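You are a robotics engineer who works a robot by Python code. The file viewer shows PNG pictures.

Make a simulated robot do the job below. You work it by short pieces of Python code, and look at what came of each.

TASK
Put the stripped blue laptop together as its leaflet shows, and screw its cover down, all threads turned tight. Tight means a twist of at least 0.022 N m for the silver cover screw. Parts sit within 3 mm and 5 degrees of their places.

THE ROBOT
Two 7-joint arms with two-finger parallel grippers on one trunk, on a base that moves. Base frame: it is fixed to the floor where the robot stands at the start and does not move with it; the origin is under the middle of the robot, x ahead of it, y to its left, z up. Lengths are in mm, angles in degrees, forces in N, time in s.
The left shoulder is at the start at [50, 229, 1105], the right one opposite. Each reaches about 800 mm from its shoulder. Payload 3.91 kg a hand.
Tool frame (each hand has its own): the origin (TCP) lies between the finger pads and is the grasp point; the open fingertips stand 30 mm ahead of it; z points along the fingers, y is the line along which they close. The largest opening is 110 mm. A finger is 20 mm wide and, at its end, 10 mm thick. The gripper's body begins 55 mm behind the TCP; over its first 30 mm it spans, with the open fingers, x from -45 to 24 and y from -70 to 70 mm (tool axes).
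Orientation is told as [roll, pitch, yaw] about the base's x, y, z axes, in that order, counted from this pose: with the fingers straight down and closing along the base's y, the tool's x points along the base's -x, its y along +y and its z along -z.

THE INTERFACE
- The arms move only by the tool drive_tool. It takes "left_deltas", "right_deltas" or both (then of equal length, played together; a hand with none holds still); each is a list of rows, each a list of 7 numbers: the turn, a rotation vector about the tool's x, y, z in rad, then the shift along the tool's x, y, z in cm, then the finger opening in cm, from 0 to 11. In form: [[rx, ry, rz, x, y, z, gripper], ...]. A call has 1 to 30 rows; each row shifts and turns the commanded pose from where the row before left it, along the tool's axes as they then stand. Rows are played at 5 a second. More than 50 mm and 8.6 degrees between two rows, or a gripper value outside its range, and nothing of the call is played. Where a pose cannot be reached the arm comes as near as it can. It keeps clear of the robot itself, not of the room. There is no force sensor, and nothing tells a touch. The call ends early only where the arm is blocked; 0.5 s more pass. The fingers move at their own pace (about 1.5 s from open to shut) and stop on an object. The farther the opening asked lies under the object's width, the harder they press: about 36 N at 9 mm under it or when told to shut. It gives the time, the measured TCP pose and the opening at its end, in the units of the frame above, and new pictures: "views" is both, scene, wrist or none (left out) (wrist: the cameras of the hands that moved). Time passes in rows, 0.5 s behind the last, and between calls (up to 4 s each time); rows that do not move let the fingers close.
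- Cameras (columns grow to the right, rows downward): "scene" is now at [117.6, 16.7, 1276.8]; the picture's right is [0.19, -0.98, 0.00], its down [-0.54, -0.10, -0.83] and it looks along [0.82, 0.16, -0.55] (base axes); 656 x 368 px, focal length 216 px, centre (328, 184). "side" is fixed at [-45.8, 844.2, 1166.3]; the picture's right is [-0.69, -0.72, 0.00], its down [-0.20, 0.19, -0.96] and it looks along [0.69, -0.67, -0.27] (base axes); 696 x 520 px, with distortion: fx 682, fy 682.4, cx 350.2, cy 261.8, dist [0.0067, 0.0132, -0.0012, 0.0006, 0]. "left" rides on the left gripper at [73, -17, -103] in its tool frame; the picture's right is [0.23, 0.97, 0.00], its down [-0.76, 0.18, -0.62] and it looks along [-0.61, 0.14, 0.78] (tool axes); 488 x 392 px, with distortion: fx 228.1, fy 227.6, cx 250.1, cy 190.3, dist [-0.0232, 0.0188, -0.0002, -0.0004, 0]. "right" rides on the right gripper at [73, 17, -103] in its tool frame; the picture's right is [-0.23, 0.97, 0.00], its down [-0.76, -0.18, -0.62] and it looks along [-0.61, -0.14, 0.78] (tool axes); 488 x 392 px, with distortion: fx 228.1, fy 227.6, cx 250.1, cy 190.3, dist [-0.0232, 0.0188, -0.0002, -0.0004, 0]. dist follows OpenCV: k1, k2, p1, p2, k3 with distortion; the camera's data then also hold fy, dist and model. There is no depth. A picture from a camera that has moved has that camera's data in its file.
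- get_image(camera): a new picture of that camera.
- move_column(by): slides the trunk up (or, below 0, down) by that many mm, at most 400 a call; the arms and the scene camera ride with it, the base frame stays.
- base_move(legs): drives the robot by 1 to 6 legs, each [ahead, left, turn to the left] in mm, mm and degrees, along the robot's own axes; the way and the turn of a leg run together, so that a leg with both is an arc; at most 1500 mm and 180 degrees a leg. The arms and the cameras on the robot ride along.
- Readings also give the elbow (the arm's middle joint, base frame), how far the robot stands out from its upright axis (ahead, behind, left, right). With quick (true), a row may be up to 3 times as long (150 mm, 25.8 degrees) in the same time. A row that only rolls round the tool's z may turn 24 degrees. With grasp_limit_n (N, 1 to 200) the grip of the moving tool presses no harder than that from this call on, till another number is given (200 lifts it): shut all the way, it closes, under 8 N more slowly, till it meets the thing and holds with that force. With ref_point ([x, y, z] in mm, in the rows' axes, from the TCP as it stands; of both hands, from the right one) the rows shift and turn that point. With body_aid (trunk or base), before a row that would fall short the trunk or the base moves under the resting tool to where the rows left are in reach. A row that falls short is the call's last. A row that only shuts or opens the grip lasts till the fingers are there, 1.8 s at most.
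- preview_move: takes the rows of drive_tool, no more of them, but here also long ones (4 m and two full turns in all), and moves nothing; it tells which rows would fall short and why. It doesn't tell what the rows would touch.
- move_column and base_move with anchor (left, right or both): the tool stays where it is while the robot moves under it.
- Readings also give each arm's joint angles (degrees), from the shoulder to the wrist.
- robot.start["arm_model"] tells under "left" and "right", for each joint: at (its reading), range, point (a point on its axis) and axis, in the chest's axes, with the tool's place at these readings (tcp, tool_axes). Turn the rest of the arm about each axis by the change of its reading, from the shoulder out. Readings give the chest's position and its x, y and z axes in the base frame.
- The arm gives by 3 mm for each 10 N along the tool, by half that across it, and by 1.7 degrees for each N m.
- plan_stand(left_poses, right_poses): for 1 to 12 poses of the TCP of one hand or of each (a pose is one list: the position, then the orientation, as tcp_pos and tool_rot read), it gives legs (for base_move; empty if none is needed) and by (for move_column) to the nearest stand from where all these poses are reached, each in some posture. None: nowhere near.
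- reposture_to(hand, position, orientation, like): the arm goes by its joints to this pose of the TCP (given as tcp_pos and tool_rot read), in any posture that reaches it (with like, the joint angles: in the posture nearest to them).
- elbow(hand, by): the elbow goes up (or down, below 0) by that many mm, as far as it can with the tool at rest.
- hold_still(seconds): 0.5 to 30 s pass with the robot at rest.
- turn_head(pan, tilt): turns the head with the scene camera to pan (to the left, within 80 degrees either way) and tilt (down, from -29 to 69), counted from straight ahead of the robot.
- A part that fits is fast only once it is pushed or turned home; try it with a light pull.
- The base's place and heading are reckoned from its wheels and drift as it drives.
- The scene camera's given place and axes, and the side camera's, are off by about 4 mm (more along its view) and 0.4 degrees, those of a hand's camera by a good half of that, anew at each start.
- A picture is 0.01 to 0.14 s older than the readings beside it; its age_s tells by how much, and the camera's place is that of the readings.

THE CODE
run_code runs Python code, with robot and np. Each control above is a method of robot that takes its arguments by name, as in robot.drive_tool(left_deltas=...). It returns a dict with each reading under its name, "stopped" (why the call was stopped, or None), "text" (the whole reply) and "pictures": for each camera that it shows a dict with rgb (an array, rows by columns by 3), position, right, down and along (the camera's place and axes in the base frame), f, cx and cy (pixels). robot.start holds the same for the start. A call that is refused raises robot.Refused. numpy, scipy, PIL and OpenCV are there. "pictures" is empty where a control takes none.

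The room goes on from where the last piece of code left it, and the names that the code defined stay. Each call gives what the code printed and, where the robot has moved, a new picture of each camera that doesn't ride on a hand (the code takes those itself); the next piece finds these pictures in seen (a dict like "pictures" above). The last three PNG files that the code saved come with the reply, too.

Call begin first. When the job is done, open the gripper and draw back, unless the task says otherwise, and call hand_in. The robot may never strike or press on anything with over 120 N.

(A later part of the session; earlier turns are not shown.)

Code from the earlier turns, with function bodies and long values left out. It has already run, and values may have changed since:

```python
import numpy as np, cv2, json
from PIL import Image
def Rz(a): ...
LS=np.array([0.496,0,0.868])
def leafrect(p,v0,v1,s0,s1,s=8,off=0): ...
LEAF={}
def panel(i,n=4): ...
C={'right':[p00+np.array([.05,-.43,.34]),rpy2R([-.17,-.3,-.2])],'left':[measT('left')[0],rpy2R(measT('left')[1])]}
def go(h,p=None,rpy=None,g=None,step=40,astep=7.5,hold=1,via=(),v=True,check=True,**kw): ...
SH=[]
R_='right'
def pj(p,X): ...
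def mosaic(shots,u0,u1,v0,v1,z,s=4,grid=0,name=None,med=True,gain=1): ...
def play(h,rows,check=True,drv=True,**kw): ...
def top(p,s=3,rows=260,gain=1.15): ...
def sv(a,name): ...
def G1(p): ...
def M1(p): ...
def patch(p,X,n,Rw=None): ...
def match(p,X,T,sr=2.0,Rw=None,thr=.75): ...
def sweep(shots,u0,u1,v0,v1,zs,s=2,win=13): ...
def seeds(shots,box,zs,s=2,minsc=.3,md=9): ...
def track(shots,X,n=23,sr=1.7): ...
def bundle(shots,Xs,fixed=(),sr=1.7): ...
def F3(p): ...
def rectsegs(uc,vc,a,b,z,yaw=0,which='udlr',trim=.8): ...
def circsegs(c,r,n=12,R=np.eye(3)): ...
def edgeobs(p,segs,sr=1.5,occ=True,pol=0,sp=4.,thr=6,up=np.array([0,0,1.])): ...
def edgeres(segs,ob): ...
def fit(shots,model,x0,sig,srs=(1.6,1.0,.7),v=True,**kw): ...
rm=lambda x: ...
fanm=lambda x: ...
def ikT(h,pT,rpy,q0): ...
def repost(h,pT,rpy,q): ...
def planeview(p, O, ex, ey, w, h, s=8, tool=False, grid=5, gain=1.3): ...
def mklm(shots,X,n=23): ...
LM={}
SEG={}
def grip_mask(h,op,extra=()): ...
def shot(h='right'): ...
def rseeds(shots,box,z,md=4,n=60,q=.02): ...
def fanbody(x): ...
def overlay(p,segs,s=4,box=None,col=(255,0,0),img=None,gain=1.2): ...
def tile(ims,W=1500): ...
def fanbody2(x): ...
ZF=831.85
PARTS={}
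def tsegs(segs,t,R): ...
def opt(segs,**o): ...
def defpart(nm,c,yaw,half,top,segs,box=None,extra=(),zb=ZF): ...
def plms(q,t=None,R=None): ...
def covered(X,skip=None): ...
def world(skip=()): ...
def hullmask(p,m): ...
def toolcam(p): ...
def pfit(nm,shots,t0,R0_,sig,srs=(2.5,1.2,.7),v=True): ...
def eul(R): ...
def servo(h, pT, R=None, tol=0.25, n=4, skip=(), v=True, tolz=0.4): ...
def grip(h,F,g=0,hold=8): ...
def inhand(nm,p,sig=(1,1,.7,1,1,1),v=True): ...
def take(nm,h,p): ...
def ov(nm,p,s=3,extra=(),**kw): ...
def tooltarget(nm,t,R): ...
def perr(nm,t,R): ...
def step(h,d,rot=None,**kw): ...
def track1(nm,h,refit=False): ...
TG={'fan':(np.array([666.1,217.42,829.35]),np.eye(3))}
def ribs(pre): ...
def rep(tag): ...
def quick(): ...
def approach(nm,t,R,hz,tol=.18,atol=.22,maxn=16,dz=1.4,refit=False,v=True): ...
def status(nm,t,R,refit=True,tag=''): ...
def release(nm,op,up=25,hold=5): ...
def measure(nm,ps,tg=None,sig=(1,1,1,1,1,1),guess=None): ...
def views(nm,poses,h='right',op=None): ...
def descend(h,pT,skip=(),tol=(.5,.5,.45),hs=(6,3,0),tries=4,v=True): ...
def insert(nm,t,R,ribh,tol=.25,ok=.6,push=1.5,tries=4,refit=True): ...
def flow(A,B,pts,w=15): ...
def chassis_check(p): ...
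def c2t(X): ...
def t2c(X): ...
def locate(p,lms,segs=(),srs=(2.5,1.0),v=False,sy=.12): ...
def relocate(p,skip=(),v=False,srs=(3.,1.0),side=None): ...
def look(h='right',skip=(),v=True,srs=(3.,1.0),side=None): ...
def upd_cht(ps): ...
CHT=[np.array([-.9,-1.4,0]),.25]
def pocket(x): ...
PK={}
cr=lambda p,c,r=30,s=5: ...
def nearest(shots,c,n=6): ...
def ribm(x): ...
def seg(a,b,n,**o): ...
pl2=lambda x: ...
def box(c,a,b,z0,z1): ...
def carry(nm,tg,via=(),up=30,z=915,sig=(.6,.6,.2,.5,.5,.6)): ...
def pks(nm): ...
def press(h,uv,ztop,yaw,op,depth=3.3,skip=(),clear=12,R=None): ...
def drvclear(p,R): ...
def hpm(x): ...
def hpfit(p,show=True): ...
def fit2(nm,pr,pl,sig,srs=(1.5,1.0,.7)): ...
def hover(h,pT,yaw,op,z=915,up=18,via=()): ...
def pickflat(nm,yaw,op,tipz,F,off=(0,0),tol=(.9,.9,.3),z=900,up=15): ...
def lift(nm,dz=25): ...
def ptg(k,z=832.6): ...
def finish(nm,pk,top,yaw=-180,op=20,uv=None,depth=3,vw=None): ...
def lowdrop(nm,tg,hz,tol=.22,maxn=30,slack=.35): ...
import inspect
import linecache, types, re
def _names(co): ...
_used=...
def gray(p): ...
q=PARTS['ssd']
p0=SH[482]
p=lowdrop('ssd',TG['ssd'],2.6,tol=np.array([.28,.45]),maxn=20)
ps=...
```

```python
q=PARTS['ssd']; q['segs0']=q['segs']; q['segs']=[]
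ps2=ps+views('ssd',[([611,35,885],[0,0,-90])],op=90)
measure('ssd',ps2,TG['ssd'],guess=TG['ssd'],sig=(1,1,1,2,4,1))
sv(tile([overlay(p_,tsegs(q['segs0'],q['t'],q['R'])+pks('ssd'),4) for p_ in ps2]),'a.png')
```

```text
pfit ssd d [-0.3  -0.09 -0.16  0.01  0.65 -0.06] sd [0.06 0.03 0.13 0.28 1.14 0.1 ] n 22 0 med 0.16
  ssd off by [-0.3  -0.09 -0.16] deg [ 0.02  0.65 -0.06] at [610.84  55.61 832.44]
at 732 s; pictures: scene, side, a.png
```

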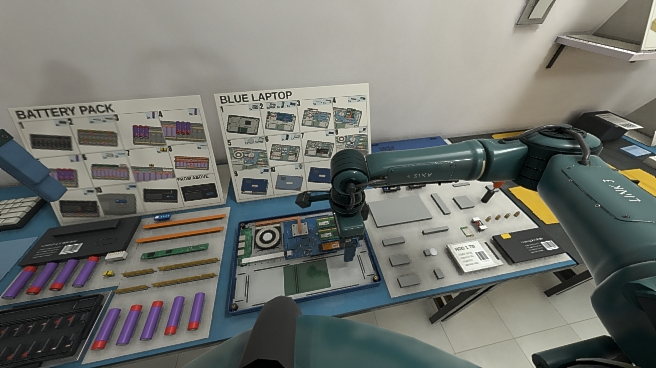

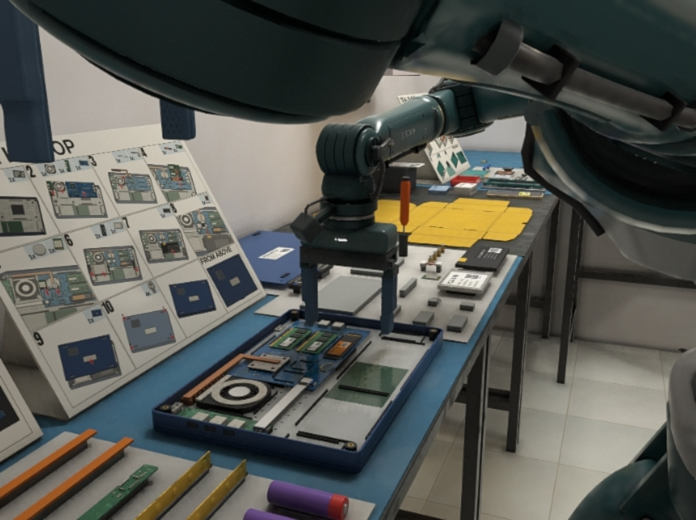

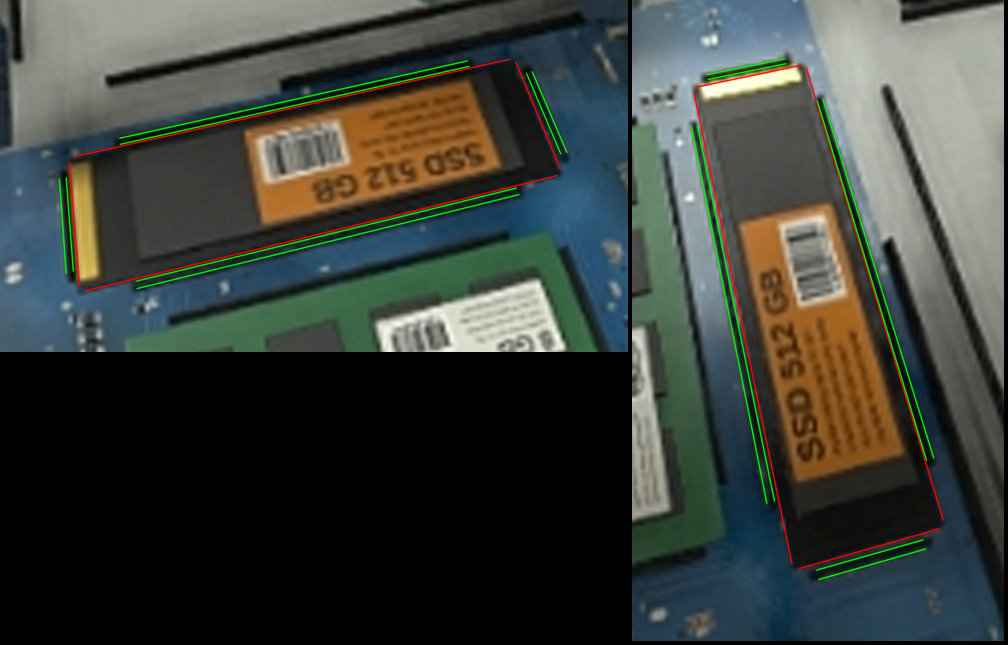

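```python
press(R_,TG['ssd'][0][:2],835.2,-180,20,depth=3,skip=('ssd',))
ps2=views('ssd',[([596,55,885],[0,0,-180]),([611,40,885],[0,0,-90])],op=90)
measure('ssd',ps2,TG['ssd'],guess=TG['ssd'],sig=(1,1,1,2,4,1))
sv(tile([overlay(p_,tsegs(q['segs0'],q['t'],q['R'])+pks('ssd'),4) for p_ in ps2]),'a.png')
print(CHT)
```

```text
press: tips at z 835.03 (top 835.20) xy [ 0.39 -0.38] force ~9 N (74, 356)
  pfit ssd d [-0.04  0.2  -0.08  0.17 -0.01  0.  ] sd [0.06 0.03 0.13 0.27 1.15 0.11] n 22 0 med 0.14
  ssd off by [-0.04  0.2  -0.08] deg [ 0.17 -0.01  0.  ] at [611.1   55.9  832.52]
[array([-1.38, -1.42,  0.  ]), np.float64(0.11309568266479414)]
at 747 s; pictures: scene, side, a.png
```

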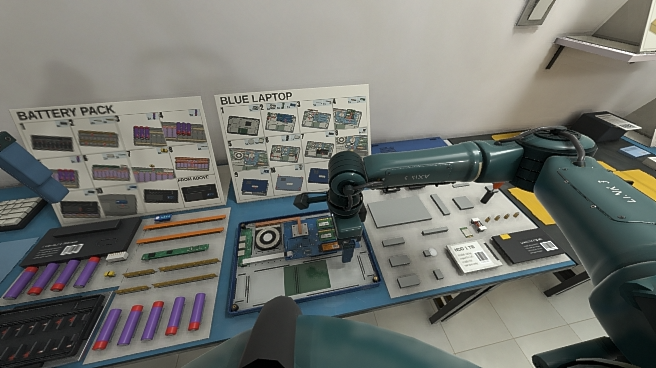

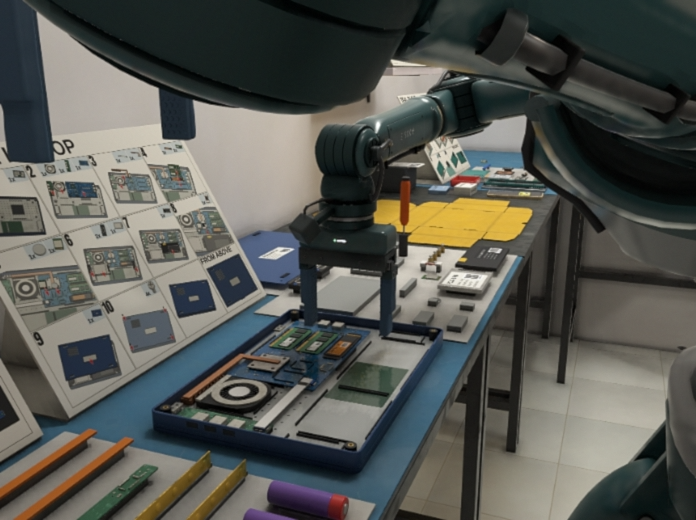

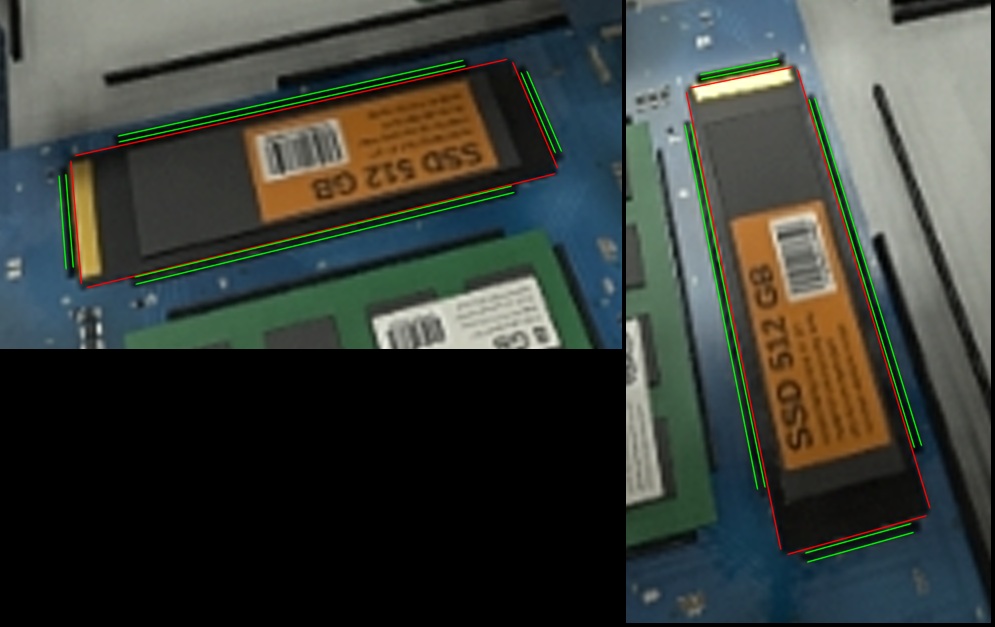

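```python
go(R_,[600,0,910],[0,0,-90],v=False)
CW=[]
for pp,rp in [([554,-175,880],[0,0,-90]),([554,-177,875],[0,0,-135]),([548,-177,875],[0,0,-180]),([554,-177,875],[0,0,-45]),([560,-177,875],[0,0,0])]:
    go(R_,pp,rp,g=100,hold=2,via=[([*C[R_][0][:2],max(C[R_][0][2],890)],None)] if not CW else ()); CW.append(look(R_))
def crop3(p,X,w=45,s=6,gain=1.1):
    c=pj(p,X)[0]; x0=int(round(c[0]-w)); y0=int(round(c[1]-w*.75)); a=p['rgb'][max(y0,0):y0+int(1.5*w),max(x0,0):x0+2*w]
    return np.ascontiguousarray(cv2.resize(np.clip(a*gain,0,255).astype(np.uint8),None,fx=s,fy=s,interpolation=cv2.INTER_CUBIC)[::-1,::-1])
sv(tile([crop3(p_,[554,-173,829],35,7) for p_ in CW]),'a.png')
```

```text
r cmd [ 554. -175.  880.] [ -0.   0. -90.] err [-0.6 -0.5 -0.9] [-0.1   0.   -0.03] open 100.1 J [  75   78  -95  128 -105   77  -38] t 750.8
  loc mat [ 555.01 -175.13  879.91] -prior [1.36 0.19 0.45] [0.   0.02 0.02] sd [0.2  0.48 0.52] n (8, 4) med 0.38
r cmd [ 554. -177.  875.] [   0.    0. -135.] err [-0.3 -0.  -2.2] [-0.07  0.21  0.27] open 100.1 J [  79   78 -100  128 -104   76    6] t 752.7
  loc mat [ 554.54 -177.45  874.18] -prior [ 0.72 -0.44  0.5 ] [-0.    0.    0.01] sd [0.41 0.52 0.71] n (7, 0) med 0.11
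r cmd [ 548. -177.  875.] [  0.   0. 180.] err [-0.4 -0.8 -2. ] [-0.1  -0.    0.17] open 100.1 J [  76   79  -96  129 -105   76   51] t 754.6
  loc mat [ 548.34 -177.68  873.89] -prior [ 0.58 -0.22  0.09] [-0.02  0.    0.12] sd [0.19 0.12 0.23] n (10, 13) med 0.24
r cmd [ 554. -177.  875.] [ -0.   0. -45.] err [-1.   1.5 -2.4] [-0.49  0.07 -0.03] open 100.1 J [  76   78  -97  128 -106   76  -83] t 758.8
  loc mat [ 553.57 -176.66  873.79] -prior [ 0.17 -0.58  0.23] [ 0.01 -0.01  0.01] sd [0.15 0.27 0.3 ] n (9, 14) med 0.17
r cmd [ 560. -177.  875.] [0. 0. 0.] err [-0.  -0.5 -1.6] [-0.3  -0.    0.07] open 100.1 J [  76   77  -97  126 -105   76 -129] t 760.7
  loc mat [ 561.06 -177.31  873.68] -prior [ 1.08  0.02 -0.36] [-0.13 -0.06  0.04] sd [0.08 0.07 0.2 ] n (33, 32) med 0.34
at 761 s; pictures: scene, side, a.png
```

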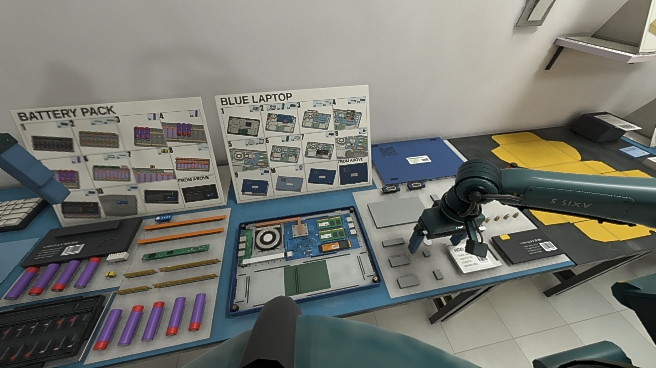

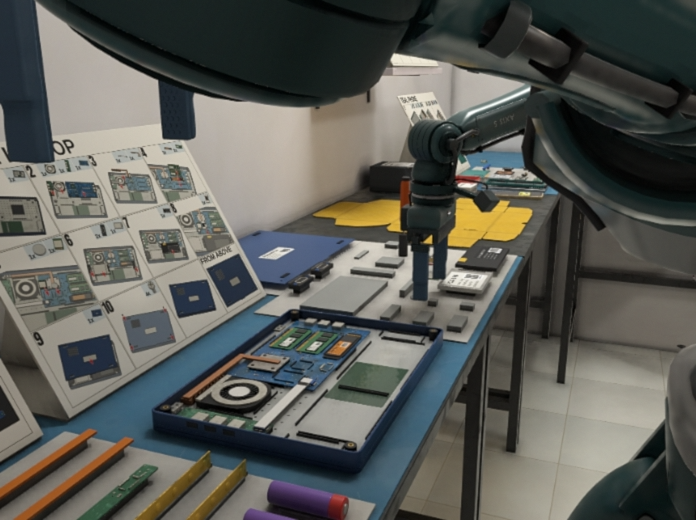

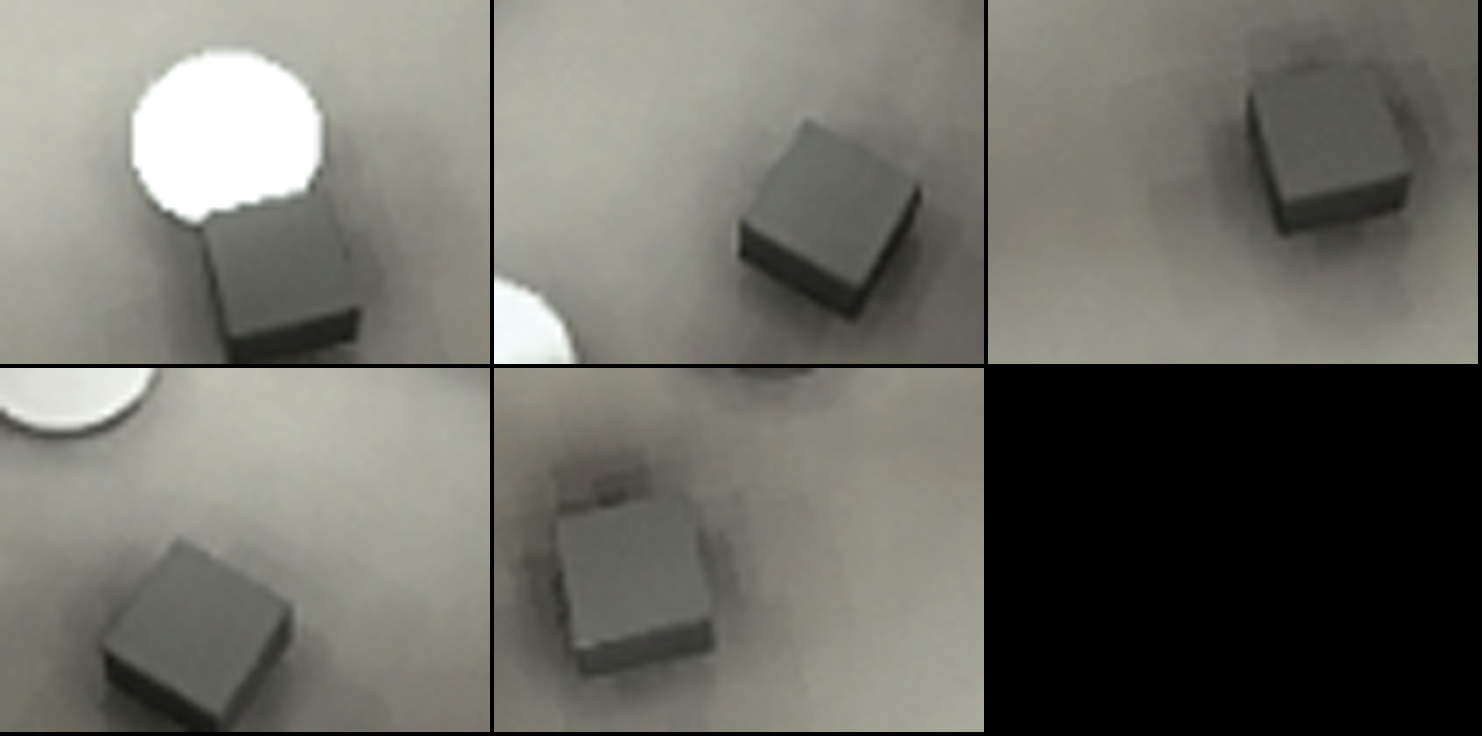

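```python
sv(tile([top(p_,1.5,rows=300) for p_ in CW]),'a.png')
sv(tile([mosaic([p_],490,640,-240,-130,826,3,grid=10) for p_ in CW]),'b.png')
```

```text
at 761 s; pictures: a.png, b.png
```

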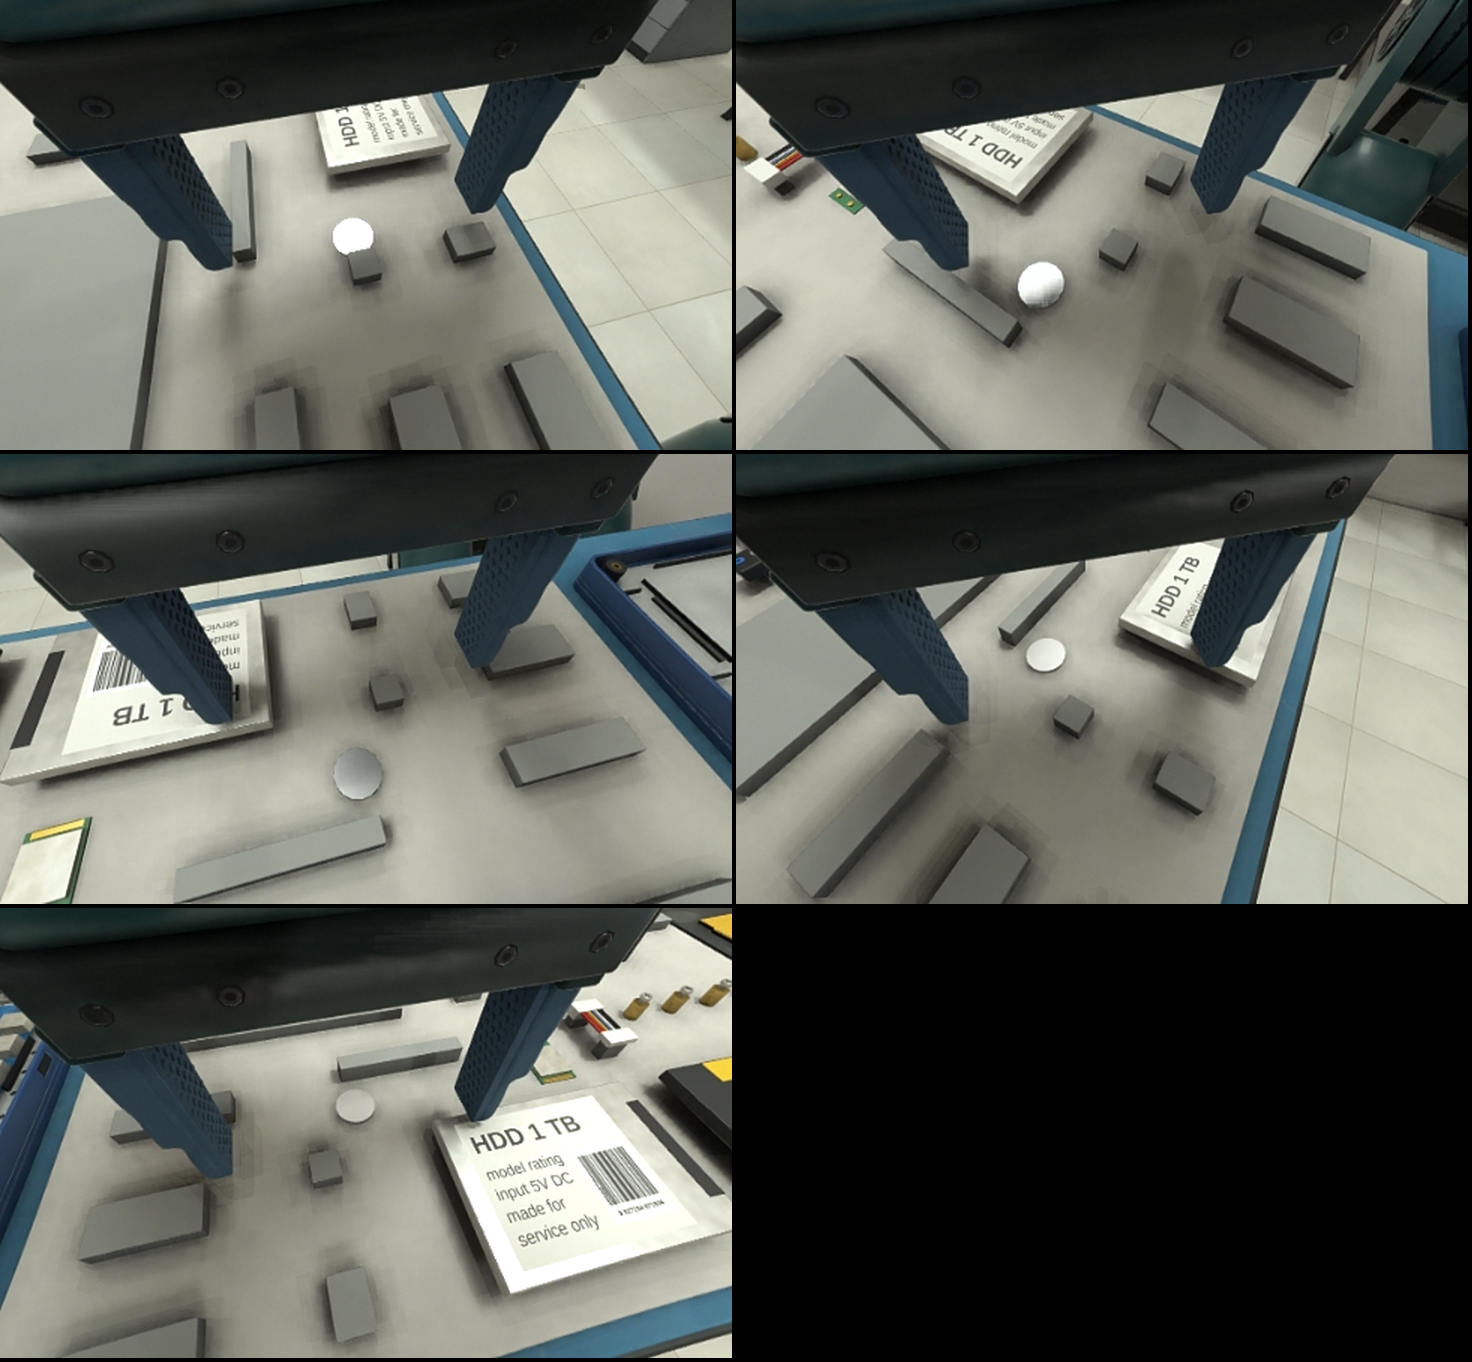

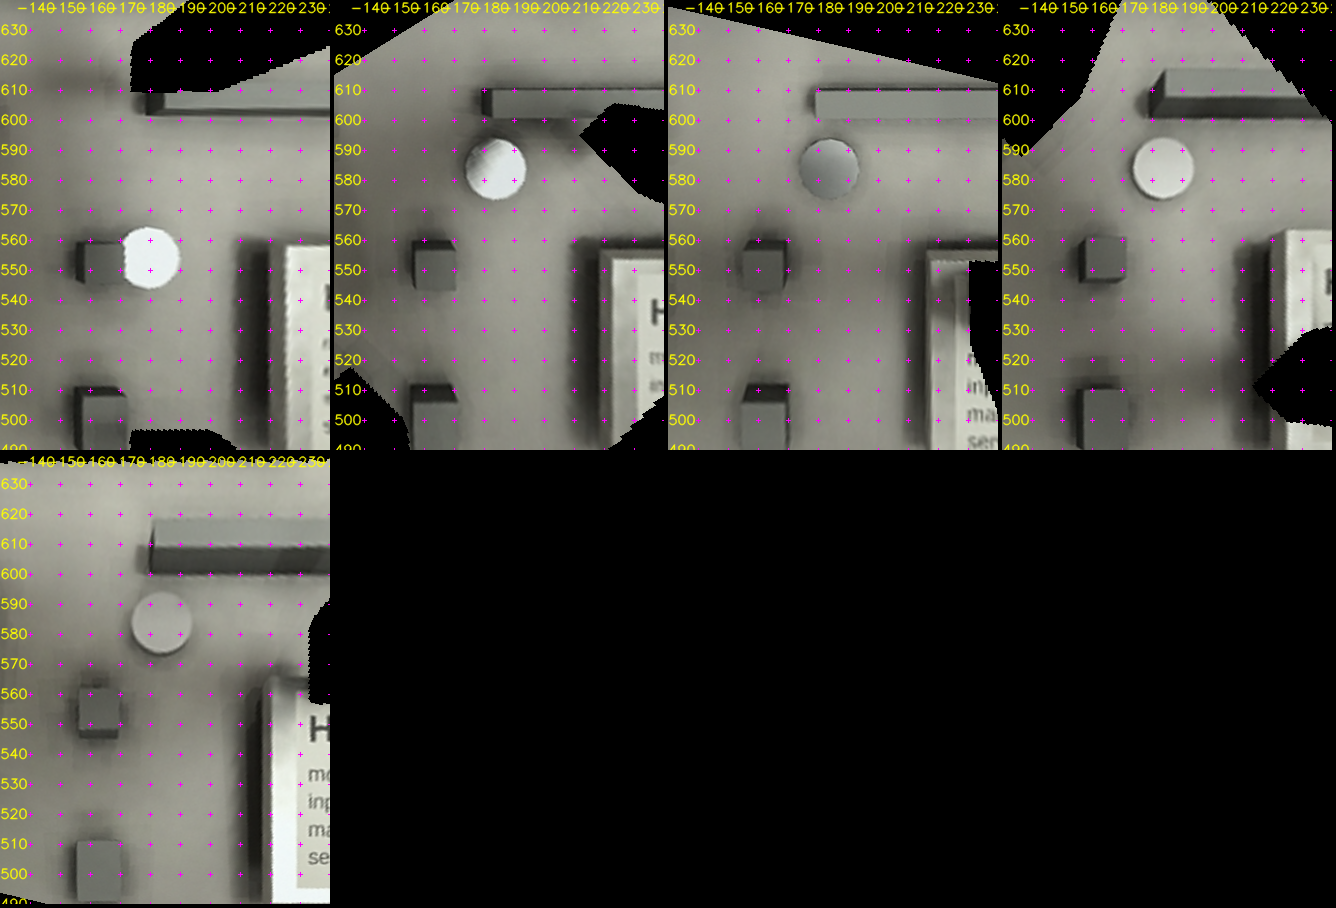

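```python
for p_ in CW: relocate(p_,v=True)
cm=lambda x:circsegs([x[0],x[1],x[3]],x[2],24)
for pp in (CW[1:],CW[3:]):
    xc=fit(pp,cm,[584,-184,10,826.5],[2,2,.3,1.5],srs=(2,1.2,.8),v='coin')
sv(tile([overlay(p_,cm(xc),9) for p_ in CW[1:]]),'a.png')
```

```text
loc mat [ 555.01 -175.13  879.91] -prior [1.36 0.19 0.45] [0.   0.02 0.02] sd [0.2  0.48 0.52] n (8, 4) med 0.38
  loc mat [ 554.54 -177.45  874.18] -prior [ 0.72 -0.44  0.5 ] [-0.    0.    0.01] sd [0.41 0.52 0.71] n (7, 0) med 0.11
  loc mat [ 548.34 -177.68  873.89] -prior [ 0.58 -0.22  0.09] [-0.02  0.    0.12] sd [0.19 0.12 0.23] n (10, 13) med 0.24
  loc mat [ 553.57 -176.66  873.79] -prior [ 0.17 -0.58  0.23] [ 0.01 -0.01  0.01] sd [0.15 0.27 0.3 ] n (9, 14) med 0.17
  loc mat [ 561.06 -177.31  873.68] -prior [ 1.08  0.02 -0.36] [-0.13 -0.06  0.04] sd [0.08 0.07 0.2 ] n (33, 32) med 0.34
coin [ 583.63 -183.73    9.92  826.56] sd [0.06 0.06 0.07 0.18] n 55 med 0.09
coin [ 584.16 -184.06    9.94  825.69] sd [0.19 0.12 0.09 0.36] n 26 med 0.05
at 761 s; pictures: a.png
```

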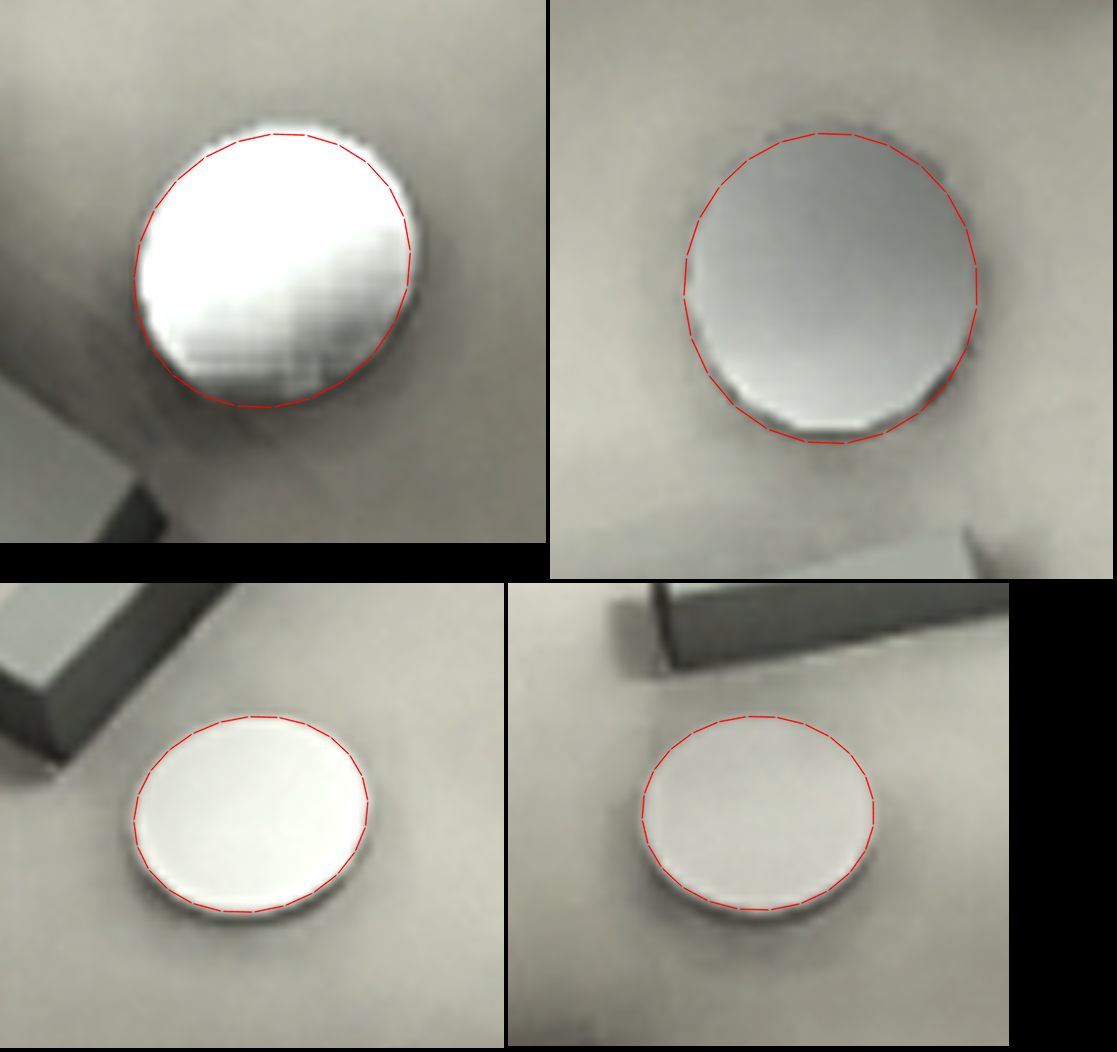

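```python
for pp,rp in [([590,-200,885],[0,0,0]),([590,-280,885],[0,0,0]),([590,-285,880],[0,0,-45]),([590,-285,880],[0,0,-90]),([585,-290,880],[0,0,-135]),([575,-290,880],[0,0,-180]),([570,-230,890],[0,0,-180]),([575,-184,880],[0,0,-180]),([584,-184,880],[0,0,-90]),([584,-140,900],[0,0,-90])]:
    go(R_,pp,rp,g=100,hold=2,v=False); CW.append(look(R_))
sv(mosaic(CW[1:],470,680,-370,-40,ZF,4,grid=10),'a.png')
print({k:len(v) for k,v in SEG.items()},{k:len(v) for k,v in LM.items()})
```

```text
loc mat [ 590.19 -200.66  883.34] -prior [ 0.4   0.13 -0.94] [-0.03 -0.03  0.03] sd [0.06 0.06 0.18] n (40, 31) med 0.34
  loc mat [ 588.9  -278.84  883.06] -prior [-0.97  0.79 -1.1 ] [0.01 0.03 0.04] sd [0.05 0.05 0.09] n (38, 50) med 0.38
  loc mat [ 590.73 -285.12  878.69] -prior [ 0.58 -0.17 -0.41] [0.02 0.03 0.12] sd [0.05 0.03 0.08] n (51, 59) med 0.32
  loc mat [ 590.42 -284.78  878.98] -prior [ 0.15  0.5  -0.3 ] [ 0.01 -0.03 -0.04] sd [0.07 0.08 0.07] n (40, 29) med 0.36
  loc mat [ 585.95 -291.28  879.62] -prior [ 0.81 -1.04 -0.44] [ 0.06  0.02 -0.02] sd [0.08 0.1  0.12] n (25, 22) med 0.35
  loc mat [ 575.83 -289.4   879.8 ] -prior [0.02 0.17 0.34] [-0.04  0.1   0.08] sd [0.06 0.05 0.09] n (43, 11) med 0.37
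  loc mat [ 572.82 -229.89  889.5 ] -prior [ 1.71  0.29 -0.14] [-0.08  0.12  0.05] sd [0.1  0.07 0.08] n (44, 10) med 0.32
  loc mat [ 575.94 -184.55  879.71] -prior [ 0.06 -0.21 -0.11] [-0.03  0.05  0.11] sd [0.17 0.1  0.17] n (17, 7) med 0.29
  loc mat [ 583.89 -184.39  879.5 ] -prior [ 0.48 -0.51 -0.98] [0.01 0.01 0.04] sd [0.27 0.49 0.55] n (9, 0) med 0.29
  loc mat [ 582.01 -139.42  900.5 ] -prior [-1.57 -0.01  1.04] [-0.01  0.01 -0.02] sd [0.89 1.5  1.27] n (0, 1) med 0.26
{'pad': 16, 'ch': 92, 'pk_sR': 8, 'pk_sL': 8, 'pk_sB': 8, 'pk_ramA': 8, 'pk_ramB': 8, 'pk_ssd': 8, 'pk_cpu': 8, 'pk_wifi': 8, 'pk_coin': 8} {'dots': 109, 'ch': 68, 'mat': 38}
at 777 s; pictures: scene, side, a.png
```

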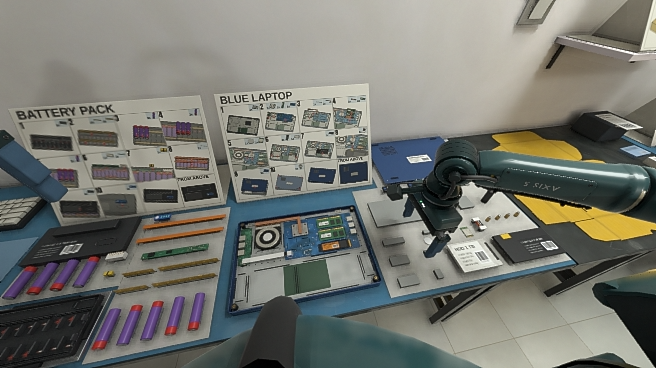

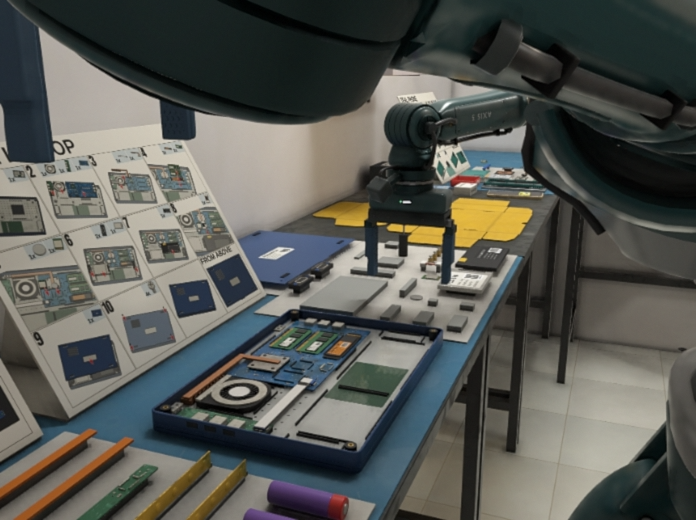

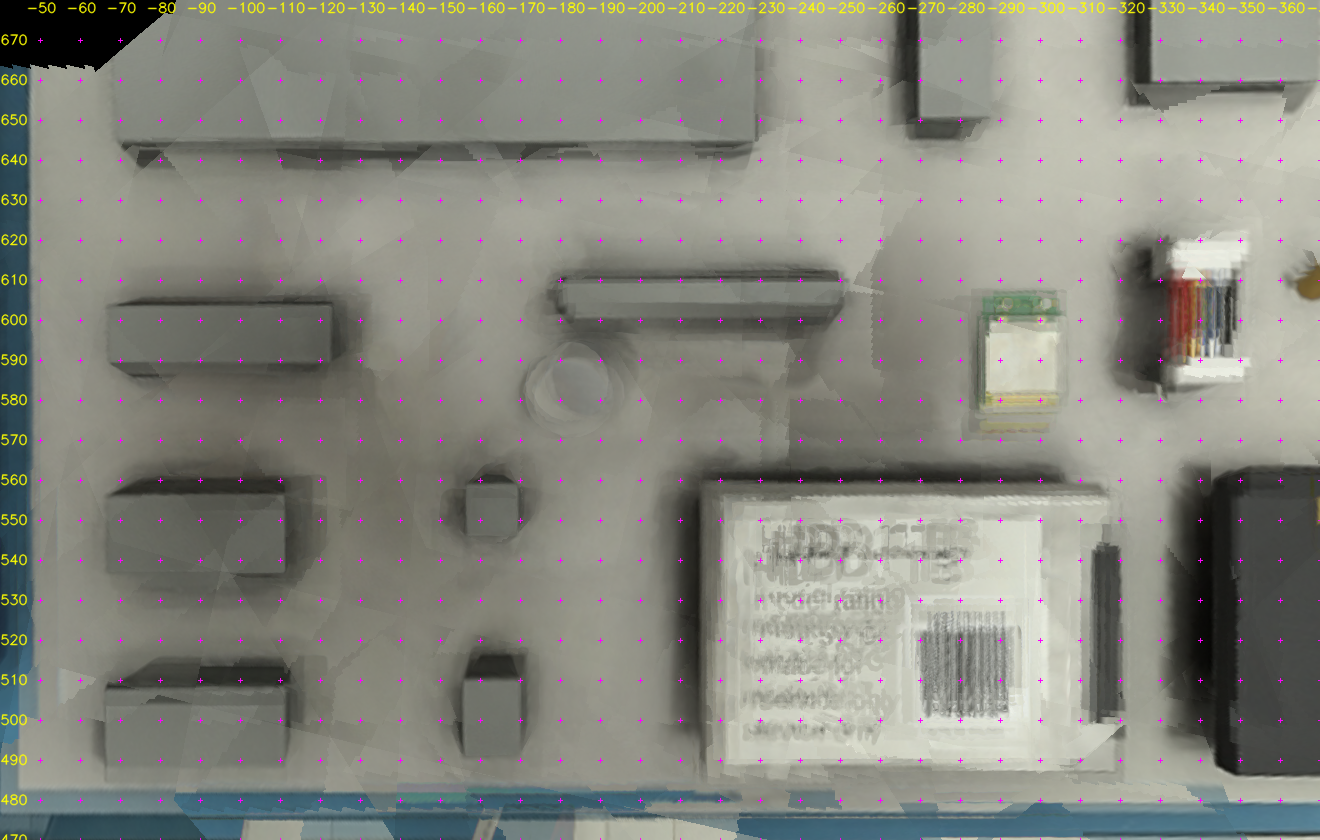

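```python
FB={'coin':[552.5,-163,6.5,6.5,ZF,0],'wifi':[500.5,-163,9.8,7.2,ZF,0],'rib':[605.3,-215,4.5,35,ZF,0],'ssd':[596.7,-94.8,7.2,28,ZF,0],'r1':[546.6,-89,9.8,22.3,ZF,0],'r2':[498.5,-89,9.8,22.3,ZF,0],'mb':[700,-149,55.5,80,ZF,0]}
fbs=lambda k,x:opt(rectsegs(*x,which='dlr' if k=='mb' else 'udlr'),occ=False)
for it in range(4):
    good=[p_ for p_ in CW if p_['sd'].max()<(.3 if it else .21)]
    for k in FB: FB[k]=fit(good,lambda x:fbs(k,x),FB[k],[1,1,.6,1,.05,.3] if k!='mb' else [1,1,.01,1,.05,.3],srs=(1.2,.8) if it==0 else (.8,.6),v=k if it==3 else False)
    SEG['foam']=[s for k in FB for s in fbs(k,FB[k])]
    for p_ in CW: relocate(p_,v=it==3,srs=(2,1,.7))
xc=fit(CW[1:],cm,[584,-184,10,826.5],[2,2,.3,1.5],srs=(1.5,1.,.7),v='coin')
sv(mosaic(CW[1:],565,615,-320,-270,825,16,grid=5),'a.png')
sv(tile([overlay(p_,SEG['foam'][:24],3,box=(100,400,40,220)) for p_ in (CW[2],CW[-2])]),'b.png')
```

```text
coin [ 552.38 -162.88    6.52    6.49  831.87   -0.1 ] sd [0.03 0.03 0.03 0.03 0.04 0.24] n 135 med 0.07
wifi [ 500.45 -162.95    9.78    7.19  831.95   -0.17] sd [0.04 0.03 0.04 0.03 0.04 0.23] n 114 med 0.07
rib [ 606.   -214.91    4.37   34.9   835.12    0.08] sd [0.01 0.04 0.01 0.04 0.03 0.04] n 469 med 0.08
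ssd [596.42 -94.75   7.15  28.02 831.9    0.11] sd [0.02 0.04 0.02 0.04 0.03 0.06] n 247 med 0.07
r1 [546.39 -88.78   9.8   22.42 831.95   0.19] sd [0.02 0.04 0.02 0.04 0.03 0.09] n 206 med 0.05
r2 [498.29 -88.77   9.86  22.46 831.91   0.19] sd [0.04 0.05 0.03 0.05 0.04 0.12] n 136 med 0.06
mb [ 700.17 -148.42   55.5    80.27  831.64    0.07] sd [0.02 0.07 0.01 0.07 0.03 0.02] n 323 med 0.05
  loc mat [ 554.83 -175.54  879.45] -prior [ 1.19 -0.21 -0.01] [0.   0.02 0.08] sd [0.08 0.11 0.1 ] n (8, 74) med 0.19
  loc mat [ 554.5  -177.47  874.01] -prior [ 0.68 -0.46  0.33] [-0.07 -0.    0.02] sd [0.07 0.09 0.08] n (7, 90) med 0.15
  loc mat [ 548.28 -177.72  873.87] -prior [ 0.53 -0.26  0.07] [-0.01 -0.01  0.12] sd [0.06 0.09 0.08] n (10, 92) med 0.21
  loc mat [ 553.6  -176.88  873.33] -prior [ 0.2  -0.8  -0.23] [-0.1   0.09  0.07] sd [0.07 0.1  0.11] n (9, 84) med 0.25
  loc mat [ 561.03 -177.25  873.74] -prior [ 1.04  0.07 -0.3 ] [-0.11 -0.01  0.07] sd [0.05 0.06 0.08] n (33, 99) med 0.29
  loc mat [ 590.21 -200.66  883.29] -prior [ 0.42  0.14 -0.99] [-0.04 -0.    0.04] sd [0.05 0.05 0.06] n (41, 108) med 0.29
  loc mat [ 588.88 -278.86  883.12] -prior [-0.99  0.77 -1.04] [0.04 0.01 0.04] sd [0.05 0.04 0.06] n (39, 80) med 0.37
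  loc mat [ 590.74 -285.14  878.76] -prior [ 0.59 -0.19 -0.34] [0.06 0.02 0.1 ] sd [0.05 0.03 0.06] n (51, 100) med 0.31
  loc mat [ 590.43 -284.8   878.98] -prior [ 0.17  0.47 -0.3 ] [ 0.03 -0.02 -0.06] sd [0.06 0.07 0.07] n (40, 45) med 0.31
  loc mat [ 585.92 -291.22  879.58] -prior [ 0.78 -0.98 -0.48] [-0.02  0.02  0.  ] sd [0.06 0.08 0.11] n (26, 62) med 0.21
  loc mat [ 575.83 -289.39  879.75] -prior [0.03 0.18 0.29] [-0.04  0.14  0.09] sd [0.05 0.04 0.06] n (43, 83) med 0.27
  loc mat [ 572.81 -229.85  889.43] -prior [ 1.7   0.33 -0.21] [-0.13  0.13  0.06] sd [0.06 0.05 0.05] n (44, 97) med 0.19
  loc mat [ 575.95 -184.54  879.47] -prior [ 0.08 -0.2  -0.35] [-0.12  0.12  0.1 ] sd [0.06 0.08 0.08] n (17, 92) med 0.21
  loc mat [ 583.8  -184.39  879.35] -prior [ 0.39 -0.51 -1.13] [0.01 0.07 0.14] sd [0.09 0.12 0.11] n (9, 73) med 0.27
  loc mat [ 584.7  -139.38  898.22] -prior [ 1.12  0.03 -1.24] [-0.03 -0.02  0.04] sd [0.12 0.15 0.12] n (0, 97) med 0.26
coin [ 583.65 -183.84    9.98  826.23] sd [0.03 0.03 0.04 0.09] n 161 med 0.06
at 777 s; pictures: a.png, b.png
```

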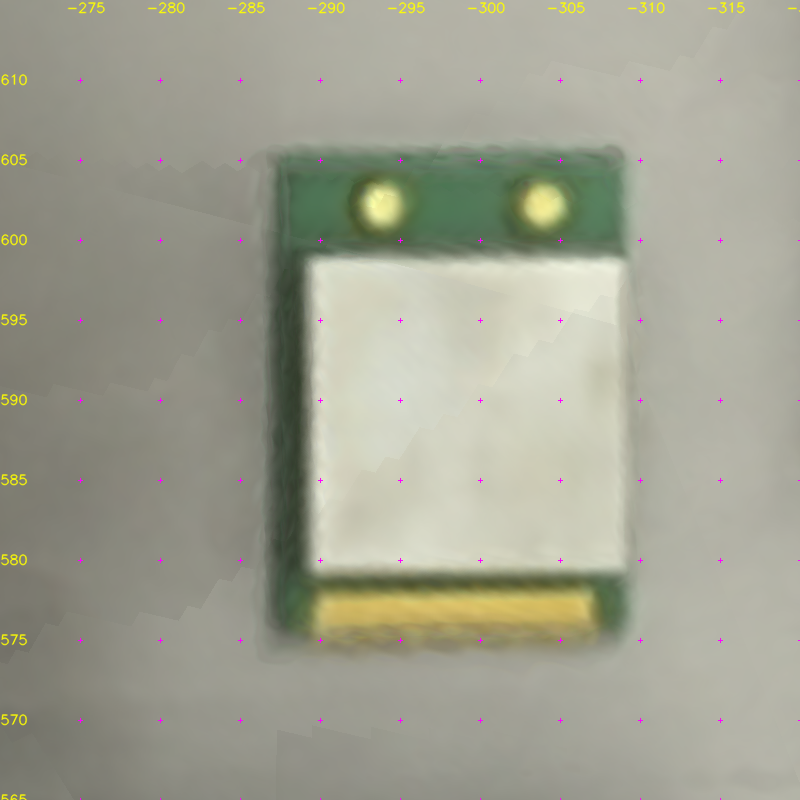

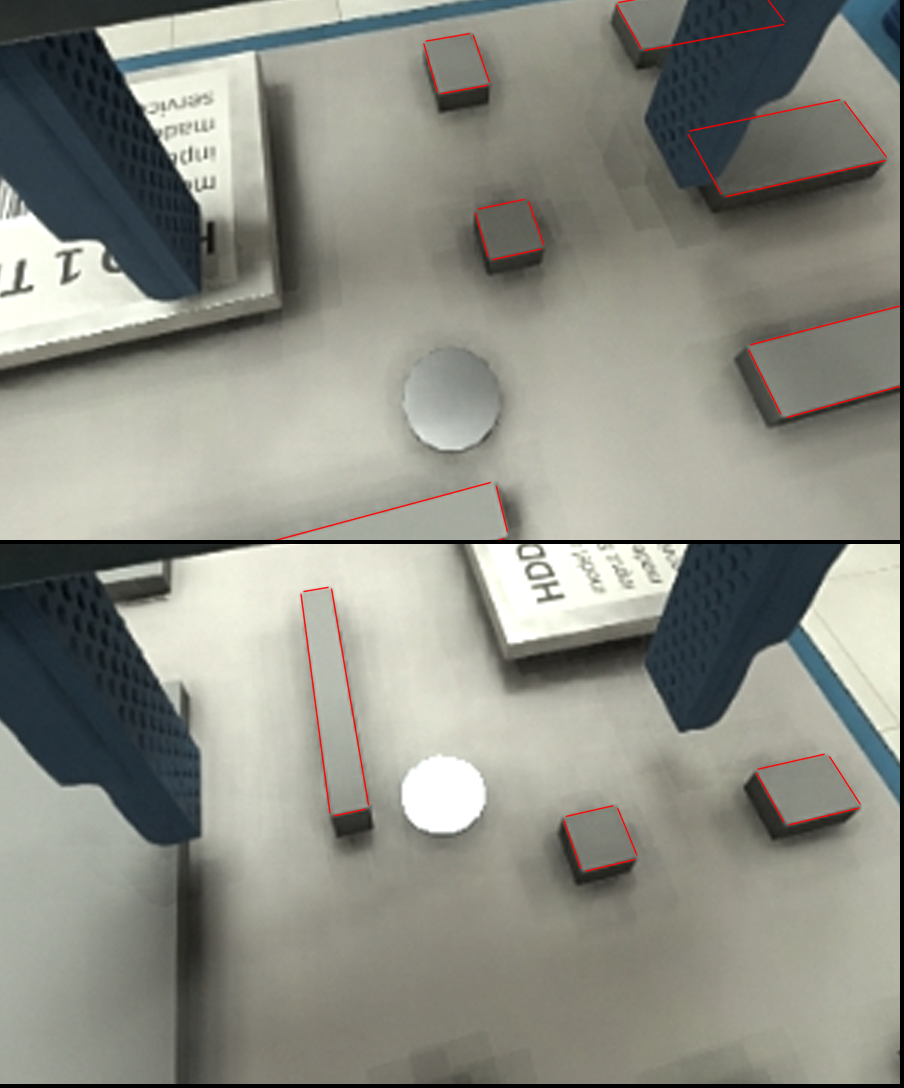

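```python
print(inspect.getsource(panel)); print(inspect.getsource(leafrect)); print(type(LEAF), len(LS))
for fn in ['p5.png']:
    im=Image.open(fn); print(im.size); im.save('a.png')
early=[i for i,p_ in enumerate(SH) if p_['h']=='right' and np.linalg.norm(p_['cp'][:2]-[554,-170])<130 and i<CW[0].get('i',540)]
ims=[]
for i in early:
    p_=SH[i]; c=pj(p_,[554,-170,830])[0]
    if 30<c[0]<458 and 25<c[1]<300 and M1(p_)[int(c[1]),int(c[0])]>0:
        a=crop3(p_,[554,-170,830],28,4); cv2.putText(a,str(i),(3,14),0,.5,(255,255,0),1); ims.append(a)
print(len(ims)); sv(tile(ims[:42]),'b.png')
```

```text
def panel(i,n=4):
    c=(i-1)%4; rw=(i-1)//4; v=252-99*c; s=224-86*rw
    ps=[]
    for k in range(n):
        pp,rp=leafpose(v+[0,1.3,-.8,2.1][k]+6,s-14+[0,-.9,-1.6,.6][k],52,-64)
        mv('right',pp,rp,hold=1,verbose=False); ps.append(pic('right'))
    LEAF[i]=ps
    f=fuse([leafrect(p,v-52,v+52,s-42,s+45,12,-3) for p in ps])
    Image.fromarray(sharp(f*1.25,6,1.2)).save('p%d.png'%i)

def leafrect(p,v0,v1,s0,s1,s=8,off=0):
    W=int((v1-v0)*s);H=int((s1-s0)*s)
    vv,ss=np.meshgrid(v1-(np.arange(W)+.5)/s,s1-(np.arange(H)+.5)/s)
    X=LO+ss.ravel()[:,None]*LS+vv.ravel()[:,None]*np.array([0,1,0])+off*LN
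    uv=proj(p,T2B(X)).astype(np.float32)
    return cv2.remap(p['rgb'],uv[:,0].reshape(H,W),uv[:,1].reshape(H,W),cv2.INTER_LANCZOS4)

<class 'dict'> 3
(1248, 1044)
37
at 777 s; pictures: a.png, b.png
```

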